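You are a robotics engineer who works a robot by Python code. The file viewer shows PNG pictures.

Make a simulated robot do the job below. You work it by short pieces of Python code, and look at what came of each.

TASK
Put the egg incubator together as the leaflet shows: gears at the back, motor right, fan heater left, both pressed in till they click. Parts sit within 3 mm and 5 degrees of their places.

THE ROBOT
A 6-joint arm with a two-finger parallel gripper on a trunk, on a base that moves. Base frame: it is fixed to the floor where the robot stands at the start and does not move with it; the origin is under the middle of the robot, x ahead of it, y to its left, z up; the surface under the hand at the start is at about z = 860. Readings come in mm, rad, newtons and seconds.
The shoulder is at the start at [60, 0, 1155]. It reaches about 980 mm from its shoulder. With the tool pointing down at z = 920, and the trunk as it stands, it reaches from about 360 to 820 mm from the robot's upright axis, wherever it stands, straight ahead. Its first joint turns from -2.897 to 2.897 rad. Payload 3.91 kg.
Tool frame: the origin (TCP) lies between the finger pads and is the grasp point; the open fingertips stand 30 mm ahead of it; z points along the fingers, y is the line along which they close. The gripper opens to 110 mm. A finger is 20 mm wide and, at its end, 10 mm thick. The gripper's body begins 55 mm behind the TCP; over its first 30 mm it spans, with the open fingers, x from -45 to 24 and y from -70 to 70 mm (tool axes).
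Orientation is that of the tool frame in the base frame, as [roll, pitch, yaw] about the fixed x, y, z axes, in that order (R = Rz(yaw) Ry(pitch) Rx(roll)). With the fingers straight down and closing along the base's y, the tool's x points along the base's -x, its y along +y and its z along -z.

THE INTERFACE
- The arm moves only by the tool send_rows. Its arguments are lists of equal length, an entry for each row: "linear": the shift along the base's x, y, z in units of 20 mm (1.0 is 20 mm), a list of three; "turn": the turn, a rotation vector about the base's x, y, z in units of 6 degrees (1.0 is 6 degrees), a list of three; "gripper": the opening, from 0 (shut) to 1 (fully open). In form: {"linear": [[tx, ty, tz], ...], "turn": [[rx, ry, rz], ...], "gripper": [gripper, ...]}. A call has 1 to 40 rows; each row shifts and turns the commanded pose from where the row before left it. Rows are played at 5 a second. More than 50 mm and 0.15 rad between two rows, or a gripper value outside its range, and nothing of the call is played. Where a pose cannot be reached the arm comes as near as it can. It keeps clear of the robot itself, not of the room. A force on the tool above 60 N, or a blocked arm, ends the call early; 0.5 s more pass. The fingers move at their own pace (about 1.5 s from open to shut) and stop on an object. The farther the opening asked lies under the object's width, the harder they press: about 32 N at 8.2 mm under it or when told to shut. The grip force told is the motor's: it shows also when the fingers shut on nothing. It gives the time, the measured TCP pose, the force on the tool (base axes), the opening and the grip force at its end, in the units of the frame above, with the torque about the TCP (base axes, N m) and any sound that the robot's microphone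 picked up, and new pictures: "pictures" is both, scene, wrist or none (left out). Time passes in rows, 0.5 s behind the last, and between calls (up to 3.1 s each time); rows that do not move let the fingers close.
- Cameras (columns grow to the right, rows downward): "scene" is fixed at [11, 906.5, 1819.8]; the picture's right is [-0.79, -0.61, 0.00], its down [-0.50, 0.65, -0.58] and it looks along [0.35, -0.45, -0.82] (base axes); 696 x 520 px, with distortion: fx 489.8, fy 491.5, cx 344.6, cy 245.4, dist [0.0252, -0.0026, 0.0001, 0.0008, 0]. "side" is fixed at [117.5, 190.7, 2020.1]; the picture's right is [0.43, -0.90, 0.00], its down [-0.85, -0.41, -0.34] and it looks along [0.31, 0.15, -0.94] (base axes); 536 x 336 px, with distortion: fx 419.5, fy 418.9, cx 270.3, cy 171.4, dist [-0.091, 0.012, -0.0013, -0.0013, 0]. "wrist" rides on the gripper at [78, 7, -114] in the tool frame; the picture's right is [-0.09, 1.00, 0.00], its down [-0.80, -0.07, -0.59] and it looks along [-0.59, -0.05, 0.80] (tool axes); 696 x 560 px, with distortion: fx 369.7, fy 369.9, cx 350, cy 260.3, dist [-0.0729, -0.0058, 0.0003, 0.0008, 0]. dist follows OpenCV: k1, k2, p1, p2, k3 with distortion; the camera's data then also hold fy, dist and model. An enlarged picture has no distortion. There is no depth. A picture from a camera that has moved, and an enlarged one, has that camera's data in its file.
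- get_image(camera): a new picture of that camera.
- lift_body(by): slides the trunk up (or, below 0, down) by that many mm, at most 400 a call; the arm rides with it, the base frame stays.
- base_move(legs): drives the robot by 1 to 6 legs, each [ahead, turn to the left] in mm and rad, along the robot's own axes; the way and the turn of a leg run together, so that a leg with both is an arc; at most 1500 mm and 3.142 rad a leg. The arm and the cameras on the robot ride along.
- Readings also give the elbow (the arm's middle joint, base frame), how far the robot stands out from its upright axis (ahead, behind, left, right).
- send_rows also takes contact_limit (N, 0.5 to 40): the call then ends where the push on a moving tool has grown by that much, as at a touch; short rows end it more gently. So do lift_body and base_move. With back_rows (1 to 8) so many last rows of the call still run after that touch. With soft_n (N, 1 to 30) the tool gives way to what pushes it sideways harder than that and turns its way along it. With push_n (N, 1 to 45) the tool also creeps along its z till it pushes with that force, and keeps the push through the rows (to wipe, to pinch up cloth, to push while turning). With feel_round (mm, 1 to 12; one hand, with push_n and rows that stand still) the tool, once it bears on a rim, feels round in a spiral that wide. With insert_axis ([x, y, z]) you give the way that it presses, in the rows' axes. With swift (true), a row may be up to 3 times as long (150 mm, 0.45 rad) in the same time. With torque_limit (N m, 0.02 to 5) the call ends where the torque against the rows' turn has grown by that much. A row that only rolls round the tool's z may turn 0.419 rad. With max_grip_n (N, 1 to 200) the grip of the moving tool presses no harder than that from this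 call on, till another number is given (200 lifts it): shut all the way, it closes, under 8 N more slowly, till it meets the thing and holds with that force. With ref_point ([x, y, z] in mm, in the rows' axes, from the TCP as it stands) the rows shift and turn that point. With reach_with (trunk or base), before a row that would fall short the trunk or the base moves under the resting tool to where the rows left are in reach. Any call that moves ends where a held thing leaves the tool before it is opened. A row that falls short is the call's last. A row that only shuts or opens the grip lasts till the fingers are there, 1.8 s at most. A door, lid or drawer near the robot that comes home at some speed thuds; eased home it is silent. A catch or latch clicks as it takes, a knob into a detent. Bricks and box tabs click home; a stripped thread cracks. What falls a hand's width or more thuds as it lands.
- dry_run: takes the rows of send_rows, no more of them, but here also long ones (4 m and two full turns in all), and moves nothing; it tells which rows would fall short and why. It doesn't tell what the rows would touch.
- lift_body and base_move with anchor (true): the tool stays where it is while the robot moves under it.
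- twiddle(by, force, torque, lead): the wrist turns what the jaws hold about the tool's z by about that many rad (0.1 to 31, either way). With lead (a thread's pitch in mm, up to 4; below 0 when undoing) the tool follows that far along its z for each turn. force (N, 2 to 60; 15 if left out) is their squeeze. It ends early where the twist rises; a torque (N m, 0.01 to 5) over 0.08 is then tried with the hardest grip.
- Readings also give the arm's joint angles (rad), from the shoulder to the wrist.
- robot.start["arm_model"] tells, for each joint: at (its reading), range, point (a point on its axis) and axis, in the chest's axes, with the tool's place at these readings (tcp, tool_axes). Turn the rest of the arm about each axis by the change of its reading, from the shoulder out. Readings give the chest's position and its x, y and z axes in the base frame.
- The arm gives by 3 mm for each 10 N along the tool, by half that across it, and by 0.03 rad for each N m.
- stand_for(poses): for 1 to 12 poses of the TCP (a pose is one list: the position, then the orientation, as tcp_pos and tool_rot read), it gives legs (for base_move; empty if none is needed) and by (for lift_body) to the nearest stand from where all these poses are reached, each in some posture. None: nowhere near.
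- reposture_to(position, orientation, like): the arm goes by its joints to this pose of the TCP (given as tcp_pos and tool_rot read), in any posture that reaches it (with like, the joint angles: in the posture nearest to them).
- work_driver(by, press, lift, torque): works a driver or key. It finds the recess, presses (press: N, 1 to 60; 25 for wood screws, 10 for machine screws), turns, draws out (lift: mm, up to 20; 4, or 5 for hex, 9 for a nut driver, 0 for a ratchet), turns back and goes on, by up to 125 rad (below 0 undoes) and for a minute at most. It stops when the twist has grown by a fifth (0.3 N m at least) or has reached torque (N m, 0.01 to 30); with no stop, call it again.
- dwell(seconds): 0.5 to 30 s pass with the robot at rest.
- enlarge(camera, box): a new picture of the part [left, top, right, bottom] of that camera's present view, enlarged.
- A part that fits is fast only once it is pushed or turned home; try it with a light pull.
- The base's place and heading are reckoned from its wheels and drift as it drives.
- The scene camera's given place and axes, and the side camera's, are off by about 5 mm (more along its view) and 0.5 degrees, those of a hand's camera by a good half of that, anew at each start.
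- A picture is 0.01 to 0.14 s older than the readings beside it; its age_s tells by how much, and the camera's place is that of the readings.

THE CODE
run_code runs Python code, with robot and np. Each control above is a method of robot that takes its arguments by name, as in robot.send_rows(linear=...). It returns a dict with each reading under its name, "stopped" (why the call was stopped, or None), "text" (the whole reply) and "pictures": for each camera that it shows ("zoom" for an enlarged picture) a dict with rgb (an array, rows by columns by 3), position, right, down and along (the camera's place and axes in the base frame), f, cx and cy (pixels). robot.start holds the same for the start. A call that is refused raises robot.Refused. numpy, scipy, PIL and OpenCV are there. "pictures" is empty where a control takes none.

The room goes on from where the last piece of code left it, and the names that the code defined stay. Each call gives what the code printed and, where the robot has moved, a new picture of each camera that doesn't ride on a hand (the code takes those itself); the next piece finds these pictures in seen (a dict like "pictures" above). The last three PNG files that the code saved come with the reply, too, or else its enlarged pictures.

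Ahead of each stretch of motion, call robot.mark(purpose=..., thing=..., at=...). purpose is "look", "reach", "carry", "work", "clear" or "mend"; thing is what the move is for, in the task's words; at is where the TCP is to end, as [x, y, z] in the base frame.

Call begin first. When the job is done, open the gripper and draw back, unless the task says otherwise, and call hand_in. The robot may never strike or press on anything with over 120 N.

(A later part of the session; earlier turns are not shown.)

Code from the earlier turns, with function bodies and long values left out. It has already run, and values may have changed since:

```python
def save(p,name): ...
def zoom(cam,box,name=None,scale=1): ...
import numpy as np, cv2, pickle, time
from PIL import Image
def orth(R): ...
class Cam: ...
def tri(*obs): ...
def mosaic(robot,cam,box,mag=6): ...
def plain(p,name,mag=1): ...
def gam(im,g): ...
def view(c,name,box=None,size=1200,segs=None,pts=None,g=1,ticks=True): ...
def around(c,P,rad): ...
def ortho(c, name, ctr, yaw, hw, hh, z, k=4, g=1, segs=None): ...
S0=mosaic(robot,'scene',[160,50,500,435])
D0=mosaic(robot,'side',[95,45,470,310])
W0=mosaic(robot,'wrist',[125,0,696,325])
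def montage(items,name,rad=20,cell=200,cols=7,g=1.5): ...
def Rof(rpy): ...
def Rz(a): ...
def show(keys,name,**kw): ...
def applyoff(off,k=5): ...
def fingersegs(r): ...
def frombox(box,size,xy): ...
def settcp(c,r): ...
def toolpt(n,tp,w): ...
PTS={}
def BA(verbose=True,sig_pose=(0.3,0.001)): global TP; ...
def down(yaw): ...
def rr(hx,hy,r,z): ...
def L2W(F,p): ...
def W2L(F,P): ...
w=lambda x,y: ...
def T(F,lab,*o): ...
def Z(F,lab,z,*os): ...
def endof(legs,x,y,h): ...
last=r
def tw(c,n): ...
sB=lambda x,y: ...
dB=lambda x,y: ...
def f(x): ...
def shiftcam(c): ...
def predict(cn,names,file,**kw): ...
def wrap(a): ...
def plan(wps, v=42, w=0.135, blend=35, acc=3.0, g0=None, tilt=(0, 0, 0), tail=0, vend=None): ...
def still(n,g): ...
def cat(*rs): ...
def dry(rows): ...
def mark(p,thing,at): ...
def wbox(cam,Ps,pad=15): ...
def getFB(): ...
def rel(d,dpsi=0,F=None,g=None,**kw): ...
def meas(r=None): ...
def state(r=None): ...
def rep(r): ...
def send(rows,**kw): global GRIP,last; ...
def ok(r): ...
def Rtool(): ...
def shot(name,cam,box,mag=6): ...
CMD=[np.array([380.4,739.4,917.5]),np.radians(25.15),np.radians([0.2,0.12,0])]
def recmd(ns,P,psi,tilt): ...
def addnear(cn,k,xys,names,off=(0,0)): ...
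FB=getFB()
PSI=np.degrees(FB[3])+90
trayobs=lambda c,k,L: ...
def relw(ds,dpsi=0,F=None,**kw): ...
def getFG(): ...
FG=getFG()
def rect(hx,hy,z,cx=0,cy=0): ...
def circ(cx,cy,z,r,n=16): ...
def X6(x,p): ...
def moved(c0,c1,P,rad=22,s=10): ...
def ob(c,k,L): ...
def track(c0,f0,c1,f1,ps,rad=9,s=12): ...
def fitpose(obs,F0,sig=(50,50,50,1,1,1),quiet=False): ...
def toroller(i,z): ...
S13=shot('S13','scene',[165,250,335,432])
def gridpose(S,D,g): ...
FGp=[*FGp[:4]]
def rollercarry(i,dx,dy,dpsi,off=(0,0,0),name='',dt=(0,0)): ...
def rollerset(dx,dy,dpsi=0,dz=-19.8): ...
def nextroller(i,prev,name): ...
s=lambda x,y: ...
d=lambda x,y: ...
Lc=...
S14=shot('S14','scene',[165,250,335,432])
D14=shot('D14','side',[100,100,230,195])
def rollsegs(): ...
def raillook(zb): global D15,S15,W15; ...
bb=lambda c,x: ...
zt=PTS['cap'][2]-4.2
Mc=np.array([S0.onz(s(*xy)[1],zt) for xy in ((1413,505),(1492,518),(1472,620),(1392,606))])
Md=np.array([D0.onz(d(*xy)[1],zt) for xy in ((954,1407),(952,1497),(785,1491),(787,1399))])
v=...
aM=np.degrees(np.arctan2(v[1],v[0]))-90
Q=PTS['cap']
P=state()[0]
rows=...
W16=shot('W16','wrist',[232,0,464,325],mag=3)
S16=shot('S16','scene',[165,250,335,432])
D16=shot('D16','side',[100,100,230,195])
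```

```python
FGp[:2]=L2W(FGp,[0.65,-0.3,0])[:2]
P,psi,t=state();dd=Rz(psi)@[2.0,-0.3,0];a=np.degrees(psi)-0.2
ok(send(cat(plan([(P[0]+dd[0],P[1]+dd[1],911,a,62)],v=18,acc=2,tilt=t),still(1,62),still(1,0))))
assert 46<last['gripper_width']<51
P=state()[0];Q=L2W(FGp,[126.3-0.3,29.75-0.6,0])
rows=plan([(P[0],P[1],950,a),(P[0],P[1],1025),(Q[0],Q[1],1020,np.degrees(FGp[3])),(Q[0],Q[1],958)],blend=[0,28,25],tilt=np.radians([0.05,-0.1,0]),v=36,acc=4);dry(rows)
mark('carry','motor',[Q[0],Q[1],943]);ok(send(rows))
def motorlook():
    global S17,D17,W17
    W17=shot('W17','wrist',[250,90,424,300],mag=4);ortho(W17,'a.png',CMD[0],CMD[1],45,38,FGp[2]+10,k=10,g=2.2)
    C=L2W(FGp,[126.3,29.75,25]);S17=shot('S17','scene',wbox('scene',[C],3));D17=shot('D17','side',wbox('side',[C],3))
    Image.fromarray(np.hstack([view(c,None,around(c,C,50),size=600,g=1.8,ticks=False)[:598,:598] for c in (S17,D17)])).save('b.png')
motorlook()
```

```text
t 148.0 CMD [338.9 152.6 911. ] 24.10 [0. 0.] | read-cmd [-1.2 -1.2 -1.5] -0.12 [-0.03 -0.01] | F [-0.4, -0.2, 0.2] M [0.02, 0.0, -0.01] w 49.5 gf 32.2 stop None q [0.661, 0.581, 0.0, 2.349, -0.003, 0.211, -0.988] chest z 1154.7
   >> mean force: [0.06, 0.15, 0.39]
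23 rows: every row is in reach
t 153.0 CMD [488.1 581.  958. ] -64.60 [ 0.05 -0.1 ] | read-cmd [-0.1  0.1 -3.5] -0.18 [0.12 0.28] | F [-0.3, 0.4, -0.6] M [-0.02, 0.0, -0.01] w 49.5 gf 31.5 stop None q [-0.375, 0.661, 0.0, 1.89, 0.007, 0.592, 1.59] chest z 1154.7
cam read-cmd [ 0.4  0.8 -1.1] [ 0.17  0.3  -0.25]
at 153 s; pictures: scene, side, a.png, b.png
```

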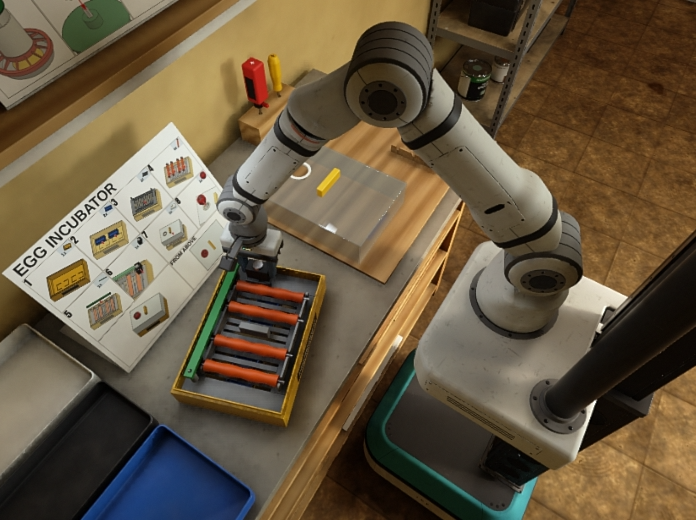

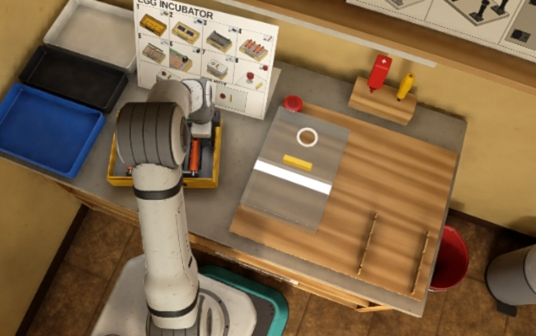

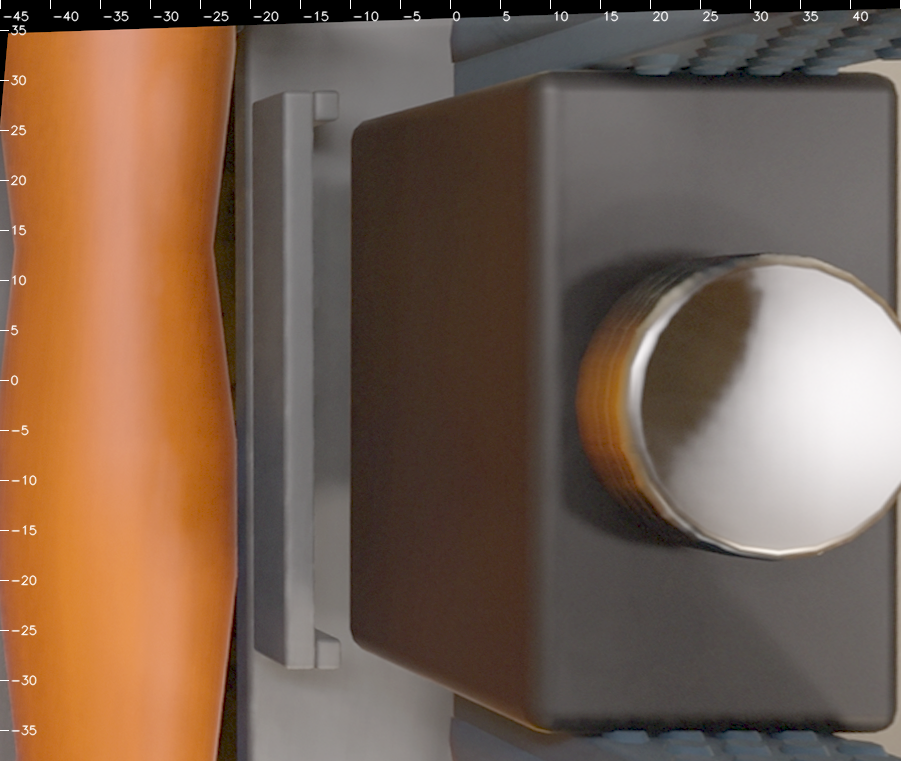

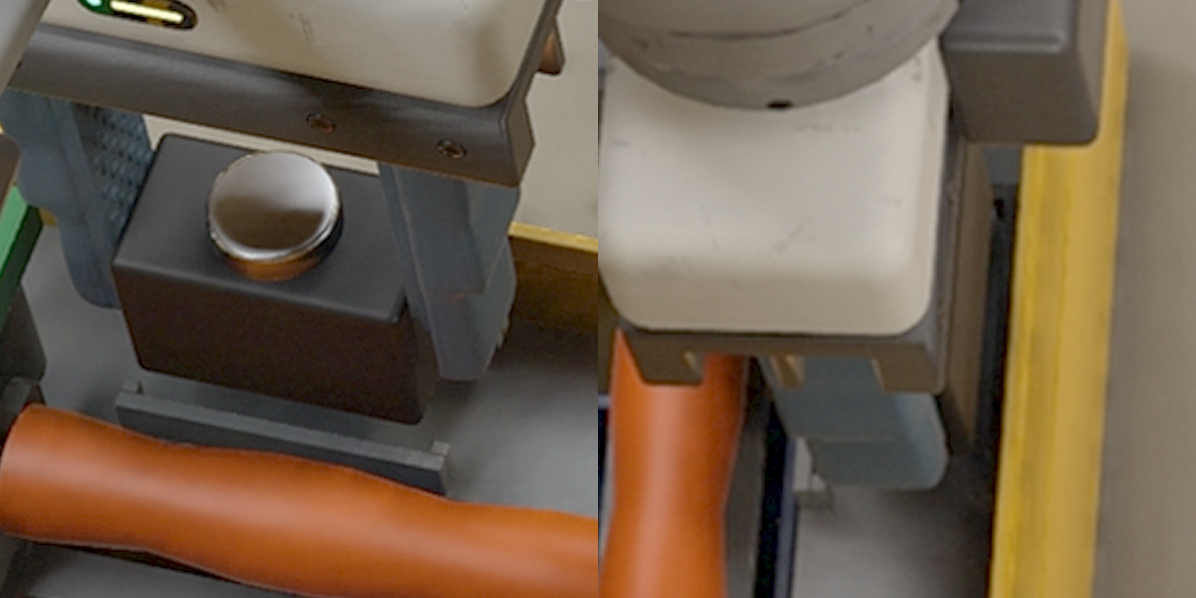

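```python
send(cat(relw([[-0.4,0.2,-1.5],[-0.4,0.2,-6.5]],0.15,v=1.5,blend=.7,tilt=CMD[2]+np.radians([-0.1,-0.1,0])),still(3,0)))
motorlook()
```

```text
t 154.9 CMD [488.1 581.5 951.5] -64.45 [-0.05 -0.2 ] | read-cmd [ 0.5 -0.1 -2.2] -0.33 [0.22 0.38] | F [0.4, -0.1, -1.0] M [0.0, 0.01, 0.03] w 49.5 gf 31.7 stop None q [-0.375, 0.672, 0.0, 1.89, 0.007, 0.581, 1.59] chest z 1154.7
   >> mean force: [-0.26, 0.17, -1.07]
cam read-cmd [ 2.6 -0.3 -0.6] [ 0.18  0.39 -0.32]
at 155 s; pictures: scene, side, a.png, b.png
```

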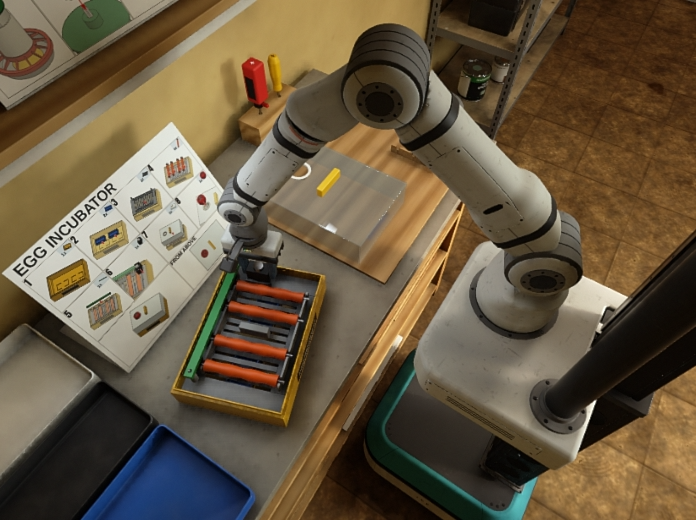

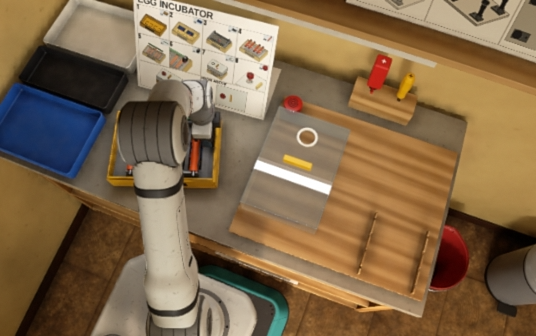

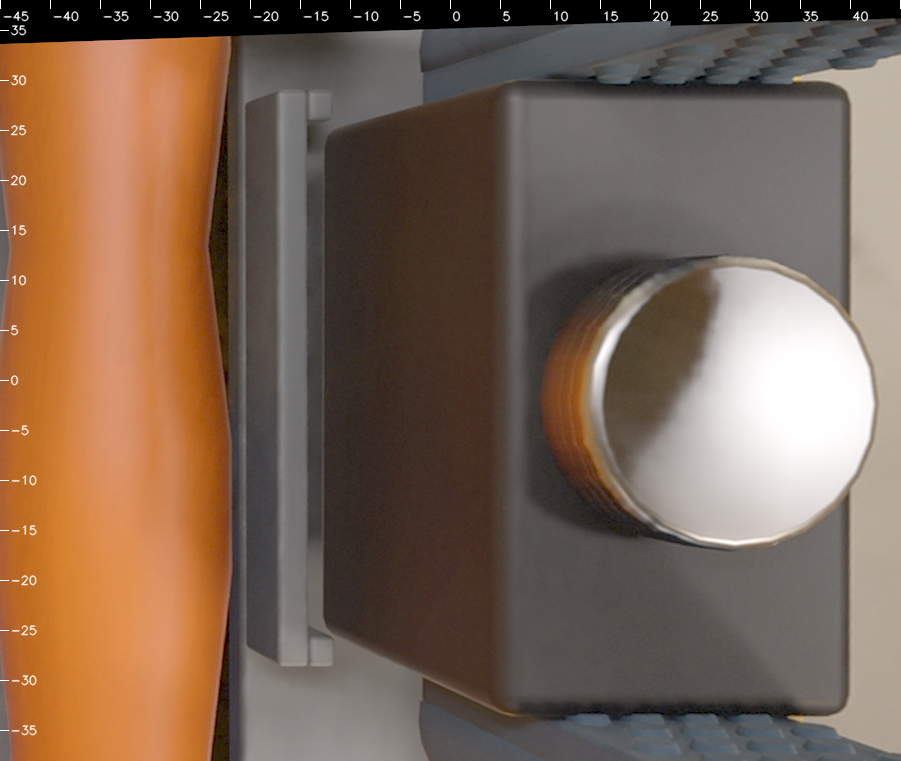

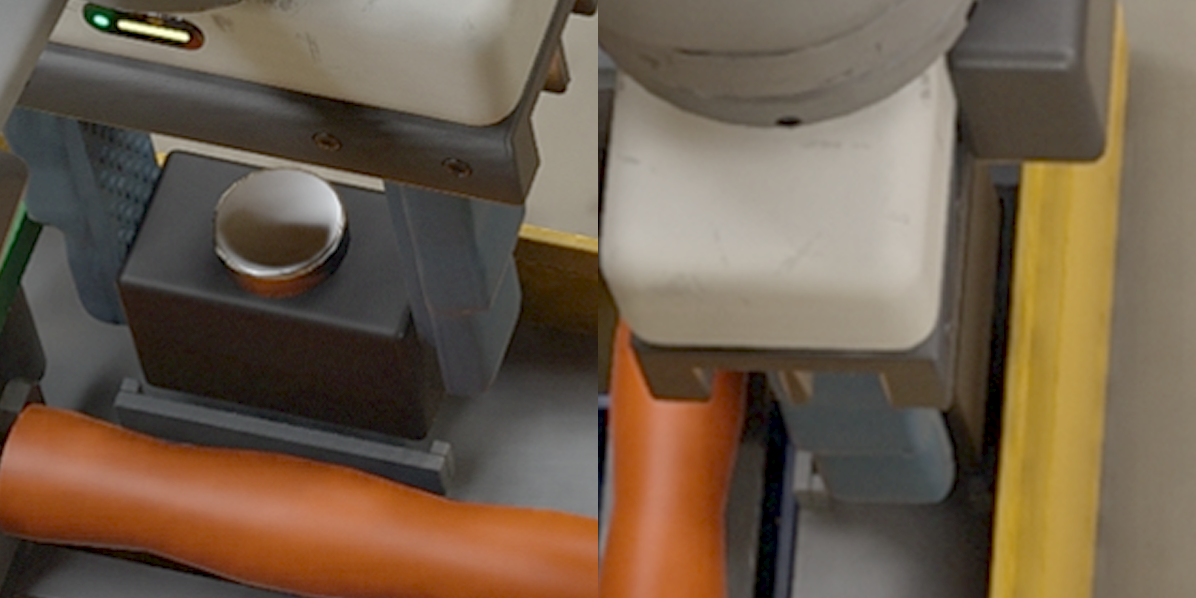

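```python
send(cat(relw([[-0.35,0.1,-0.7],[-0.35,0.1,-5]],0.0,v=1.5,blend=.3),still(3,0)))
motorlook()
```

```text
t 156.6 CMD [488.1 581.8 946.5] -64.45 [-0.05 -0.2 ] | read-cmd [-0.3 -0.2 -2.3] -0.33 [0.22 0.38] | F [-0.3, 0.4, -1.2] M [0.0, 0.01, 0.01] w 49.5 gf 31.6 stop None q [-0.375, 0.682, 0.0, 1.89, 0.007, 0.571, 1.59] chest z 1154.7
   >> mean force: [-0.13, 0.22, -1.02]
cam read-cmd [ 1.8 -0.7 -2.1] [ 0.22  0.4  -0.32]
at 157 s; pictures: scene, side, a.png, b.png
```

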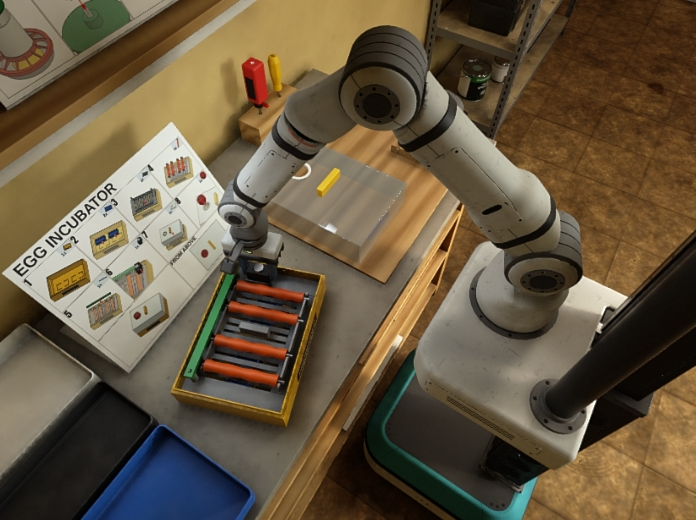

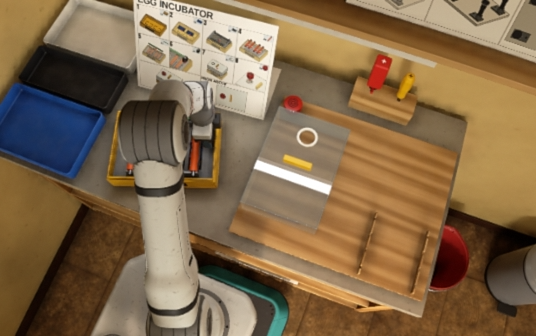

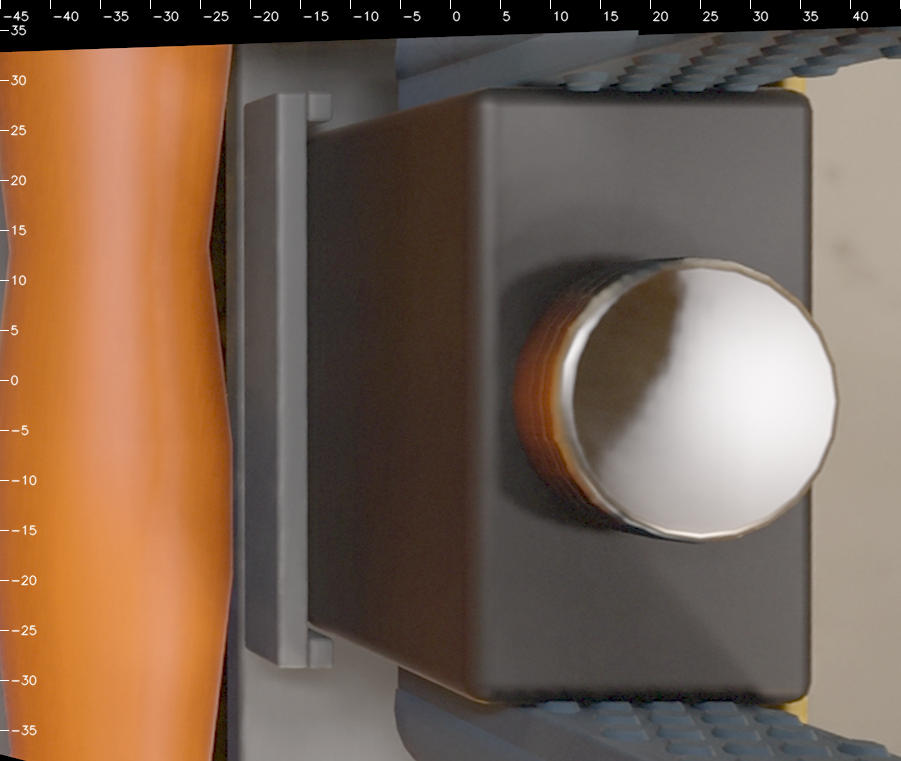

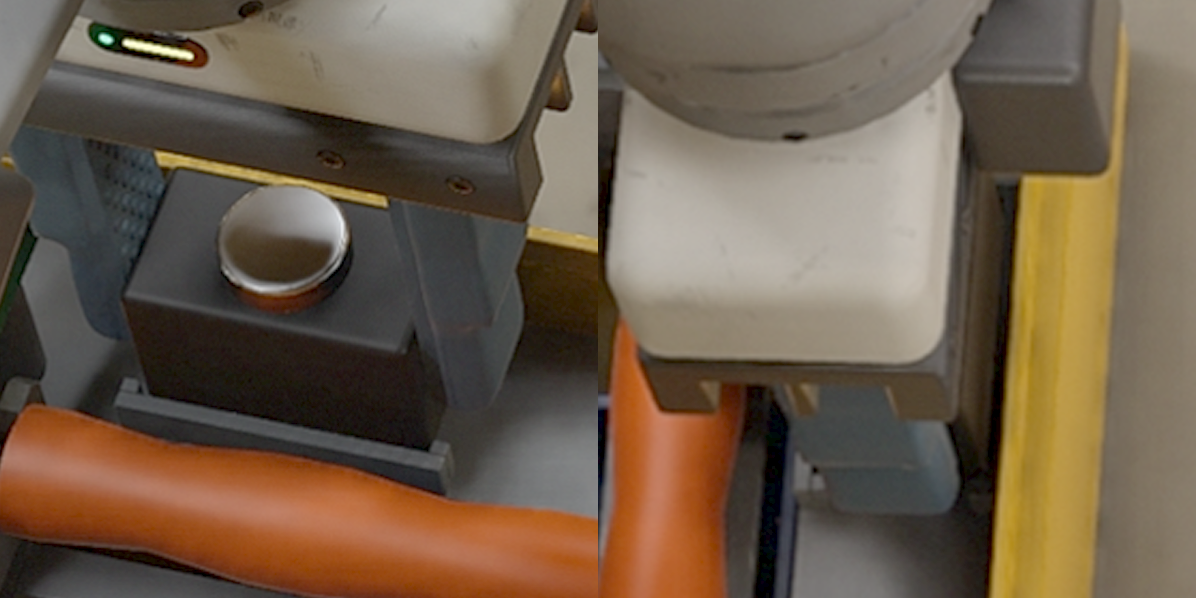

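```python
mark('work','motor',CMD[0]-[0,0,4])
r=send(cat(relw([[0,0,-9]],0.0,v=1.5),still(3,0)))
```

```text
t 158.9 CMD [488.1 581.8 937.5] -64.45 [-0.05 -0.2 ] | read-cmd [ 0.6 -1.   3.3] -0.33 [0.17 0.22] | F [0.3, 1.9, 8.9] M [-0.05, 0.02, -0.01] w 49.5 gf 31.6 stop None q [-0.375, 0.691, 0.0, 1.888, 0.003, 0.562, 1.593] chest z 1155.5
   >> mean force: [0.16, 1.02, 10.14]
   >> heard: snap
at 159 s; pictures: scene, side
```

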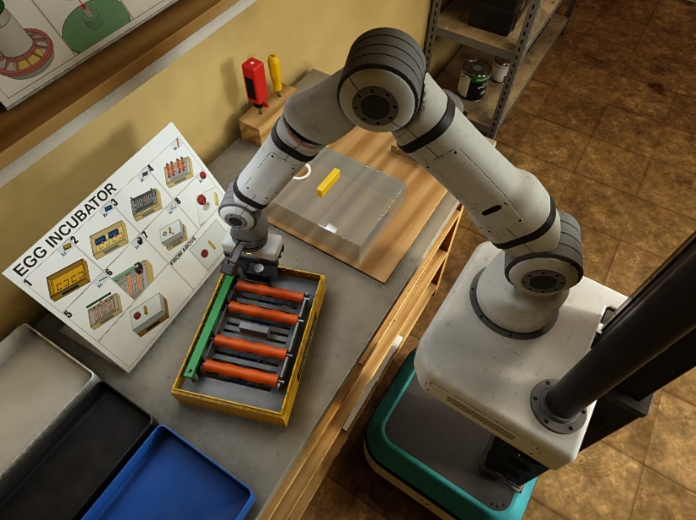

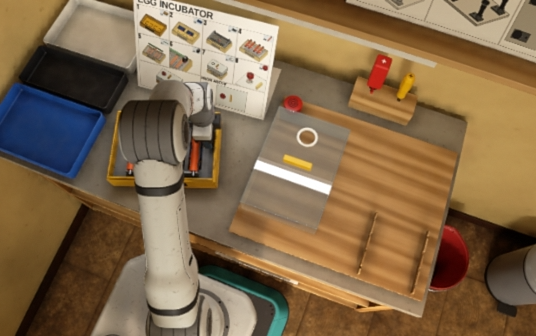

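```python
Sa=shot('Sa','scene',wbox('scene',[L2W(FGp,[126.3,29.75,25])],3))
r=send(cat(relw([[0,0,7.5]],0.0,v=2.5),still(4,0)))
motorlook()
for p in ((126.3,29.75,40),(110,3,10),(110,30,10),(90,-40,28)): print(p,moved(Sa,S17,L2W(FGp,p),25 if p[2]==40 else 8,8))
```

```text
t 160.8 CMD [488.1 581.8 945. ] -64.45 [-0.05 -0.2 ] | read-cmd [ 0.6 -1.  -4.2] -0.33 [0.17 0.22] | F [-0.8, 4.3, -4.1] M [-0.05, -0.08, 0.02] w 49.5 gf 31.6 stop None q [-0.375, 0.689, 0.0, 1.892, 0.003, 0.56, 1.592] chest z 1155.2
   >> mean force: [-0.24, 4.39, -3.96]
cam read-cmd [ 2.   1.1 -4.9] [ 0.17  0.24 -0.26]
(126.3, 29.75, 40) (array([0.06, 0.04]), 1.0)
(110, 3, 10) (array([ 0.02, -0.01]), 0.99)
(110, 30, 10) (array([0.02, 0.55]), 1.0)
(90, -40, 28) (array([-0.07, -0.51]), 0.99)
at 161 s; pictures: scene, side, a.png, b.png
```

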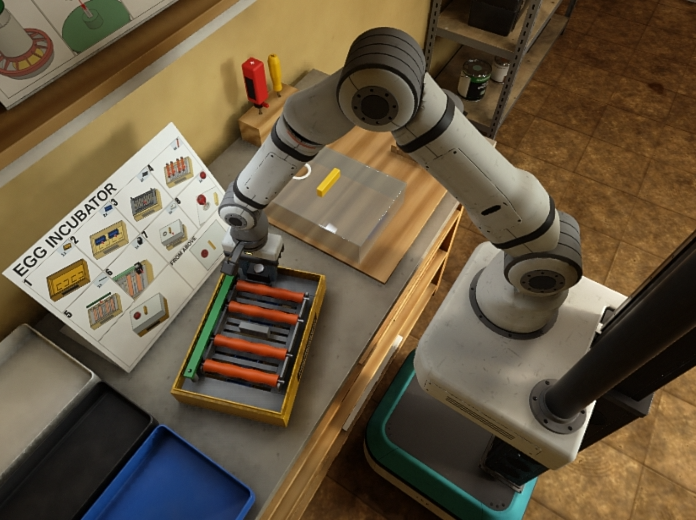

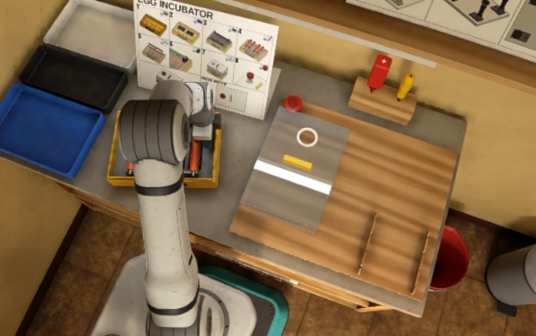

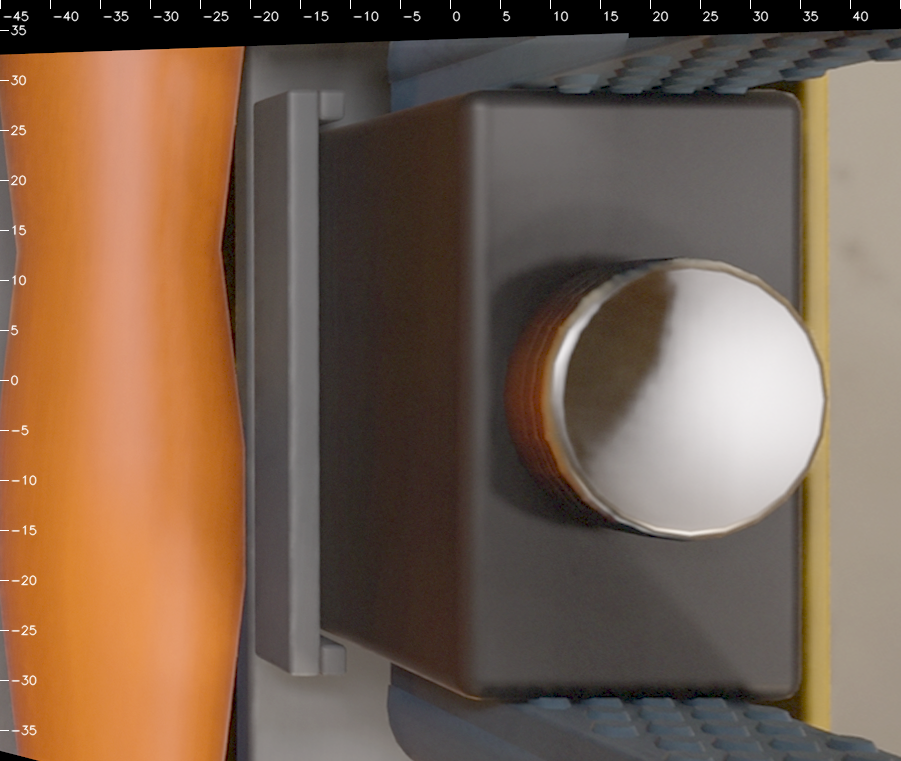

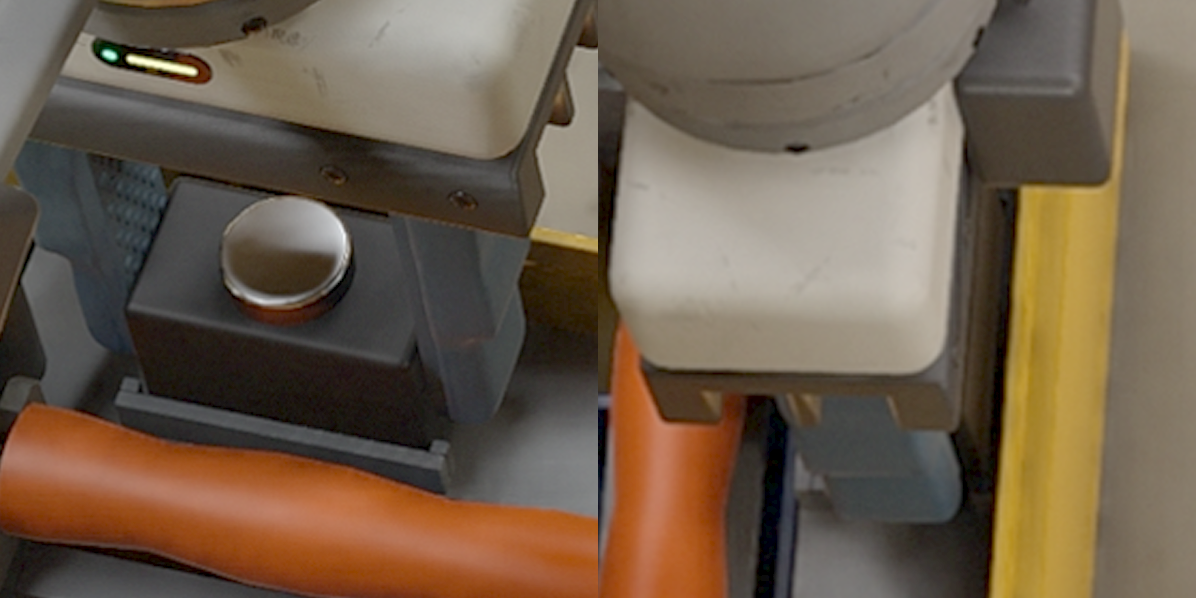

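```python
v=Lc[0]+Lc[1]-Lc[2]-Lc[3];aL=np.arctan2(v[1],v[0]);FL=[*Lc.mean(0),aL+np.pi];print(FL,np.degrees(aL),W2L(FL,Lc),W2L(FL,PTS['ring']))
P=state()[0];mark('clear','motor',[P[0],P[1],1030])
ok(send(cat(rel([0,0,-1.5],acc=1,g=0),still(1,56))))
CMD[0][2]-=1.5
P=state()[0];Q=FL
rows=plan([(P[0],P[1],P[2]+35,np.degrees(CMD[1]),56),(P[0],P[1],1040),(Q[0],Q[1],1040,np.degrees(aL)-90,40),(Q[0],Q[1],1005)],blend=[0,30,30],tilt=np.radians([0,0,0]),v=36);dry(rows)
mark('reach','lid',[Q[0],Q[1],975]);ok(send(rows))
W18=shot('W18','wrist',[0,0,696,325],mag=3);a=ortho(W18,None,CMD[0],CMD[1],50,20,966,k=7,g=1.3);b=ortho(W18,None,CMD[0]+Rz(CMD[1])@[0,85,0],CMD[1],50,35,948,k=7,g=1);Image.fromarray(np.vstack([a,b])).save('a.png')
S18=shot('S18','scene',[165,250,335,432]);D18=shot('D18','side',[100,100,230,195])
sg=rollsegs()+rect(14,25,35,126.3,29.75)+rect(127,8,43.4,0,82)
view(S18,'b.png',size=1000,g=1.4,segs=X6(FGp,sg));view(D18,'c.png',size=1100,g=1.4,segs=X6(FGp,sg));
for n in ('La','Lc','Yb','Yt1','Yt2'): print(n,moved(S0,S18,PTS[n]),moved(D0,D18,PTS[n]))
```

```text
[np.float64(516.8790656305943), np.float64(314.1174760695953), np.float64(941.4849212682311), np.float64(3.2499383793814602)] 6.207752816144232 [[-153.872 -108.253   -1.05 ]
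 [-152.69   108.253    1.075]
 [ 153.61   108.449    1.527]
 [ 152.952 -108.449   -1.552]] [-84.881   0.142   6.584]
t 161.7 CMD [488.1 581.8 943.5] -64.45 [-0.05 -0.2 ] | read-cmd [-0.9 -0.9 -2.8] -0.33 [0.11 0.33] | F [0.0, -0.6, 0.1] M [-0.02, 0.0, -0.01] w 56.2 gf 0.1 stop None q [-0.374, 0.689, 0.0, 1.892, 0.003, 0.562, 1.59] chest z 1155.2
14 rows: every row is in reach
t 165.0 CMD [ 516.9  314.1 1005. ] -83.79 [0. 0.] | read-cmd [-0.3 -1.4  0.7] -0.01 [0.08 0.33] | F [0.7, -0.8, -0.2] M [0.02, 0.0, 0.0] w 41.8 gf 0.0 stop None q [0.169, 0.531, 0.0, 1.96, 0.005, 0.656, 1.381] chest z 1155.5
cam read-cmd [ 2.6 -0.9 -1.6] [ 0.28  0.26 -0.02]
La (array([ 0.3 , -0.01]), 0.84) (array([-3.16,  0.05]), 0.63)
Lc (array([ 0.2 , -0.06]), 0.93) (array([-0.28,  0.17]), 0.94)
Yb (array([ 0.18, -0.03]), 0.95) (array([-0.24,  0.12]), 0.98)
Yt1 (array([-0.1 ,  0.14]), 0.95) (array([0.2, 0.3]), 0.81)
Yt2 (array([ 0.12, -0.04]), 0.9) (array([-0.04,  0.12]), 0.96)
at 165 s; pictures: scene, side, a.png, b.png, c.png
```

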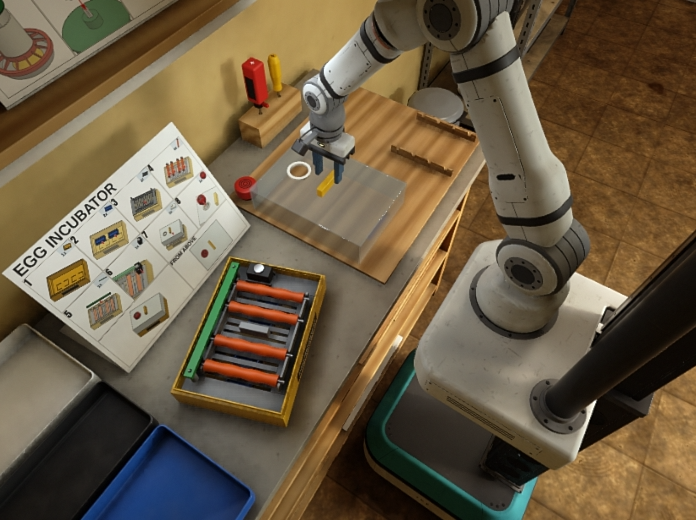

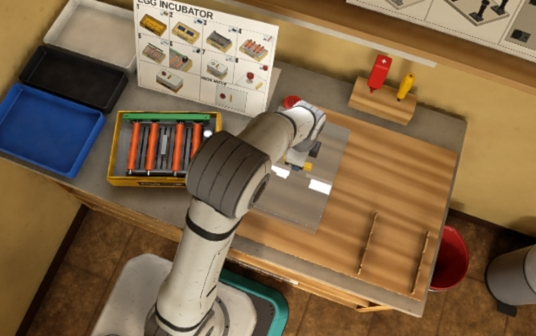

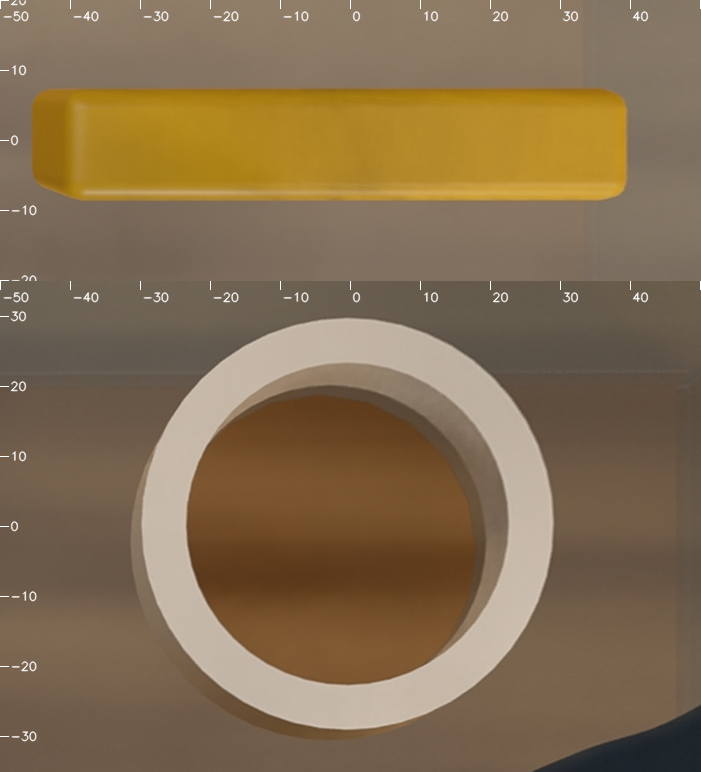

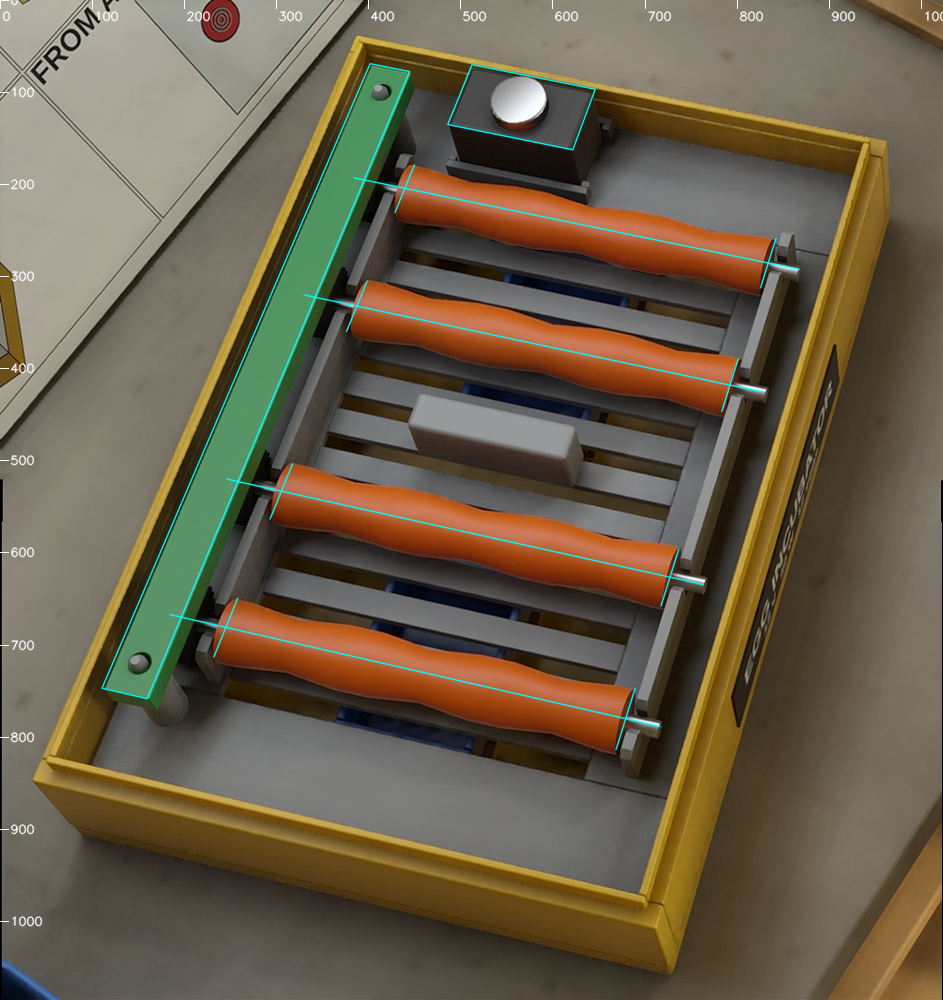

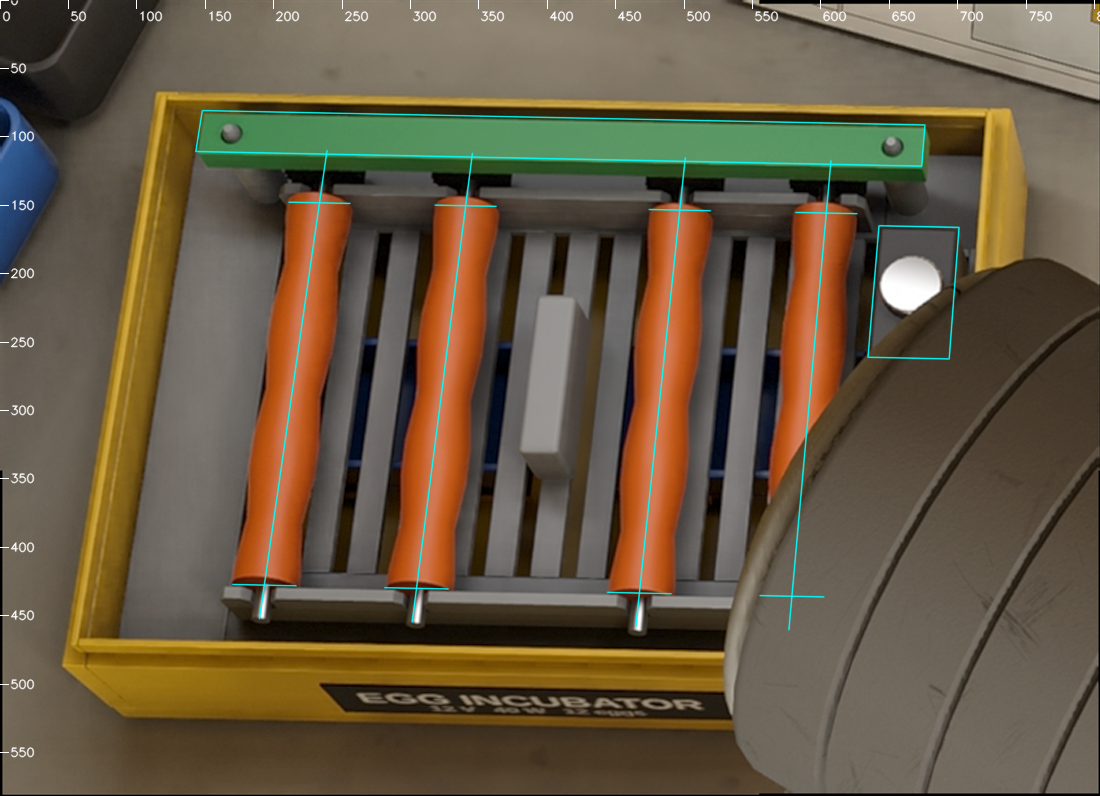

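```python
P,psi,t=state();dd=Rz(psi)@[-0.1,-0.5,0];a=np.degrees(psi)
ok(send(cat(plan([(P[0]+dd[0],P[1]+dd[1],976,a,30)],v=16,acc=2,tilt=np.radians([-0.15,-0.25,0])),still(1,30),still(1,0))))
assert 13<last['gripper_width']<18
Wg=shot('Wg','wrist',[232,60,640,325],mag=3)
P=state()[0];Q=L2W(FB,[0,-0.7,0])
rows=plan([(P[0],P[1],1035,a),(P[0],P[1],1090),(435,460,1090),(Q[0],Q[1],1088,PSI),(Q[0],Q[1],1040)],blend=[0,27,80,24],tilt=np.radians([0.1,-0.15,0]),v=32,w=0.11);dry(rows)
mark('carry','lid',[Q[0],Q[1],1026]);ok(send(rows))
W19=shot('W19','wrist',[0,0,696,325],mag=3);S19=shot('S19','scene',[145,225,335,432]);D19=shot('D19','side',[130,90,230,195])
view(W19,'a.png',size=1400,g=1.2);view(S19,'b.png',size=1400,g=1.2);view(D19,'c.png',size=1000,g=1.2);print(W19.rgb.shape,S19.rgb.shape,D19.rgb.shape)
```

```text
t 167.0 CMD [516.4 314.2 976. ] -83.79 [-0.15 -0.25] | read-cmd [-0.1 -1.1 -1.2] -0.07 [0.26 0.3 ] | F [-0.2, 1.0, 0.7] M [0.06, -0.02, 0.01] w 15.7 gf 31.6 stop None q [0.168, 0.583, 0.0, 1.974, 0.005, 0.585, 1.381] chest z 1155.5
   >> mean force: [-0.09, 0.18, 0.27]
cam read-cmd [ 0.7 -1.5 -0.7] [ 0.26  0.23 -0.04]
25 rows: every row is in reach
t 172.5 CMD [ 407.6  683.4 1040. ] 25.42 [ 0.1  -0.15] | read-cmd [ 0.2  0.1 -2.6] -0.12 [-0.51  0.14] | F [-0.3, -0.5, -5.2] M [0.01, -0.02, 0.03] w 15.7 gf 31.7 stop None q [-0.635, 0.497, 0.0, 1.894, -0.009, 0.756, 0.291] chest z 1155.5
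cam read-cmd [ 0.6  1.7 -1.5] [-0.53  0.25 -0.23]
(1189, 2519, 3) (1234, 1143, 3) (639, 620, 3)
at 173 s; pictures: scene, side, a.png, b.png, c.png
```

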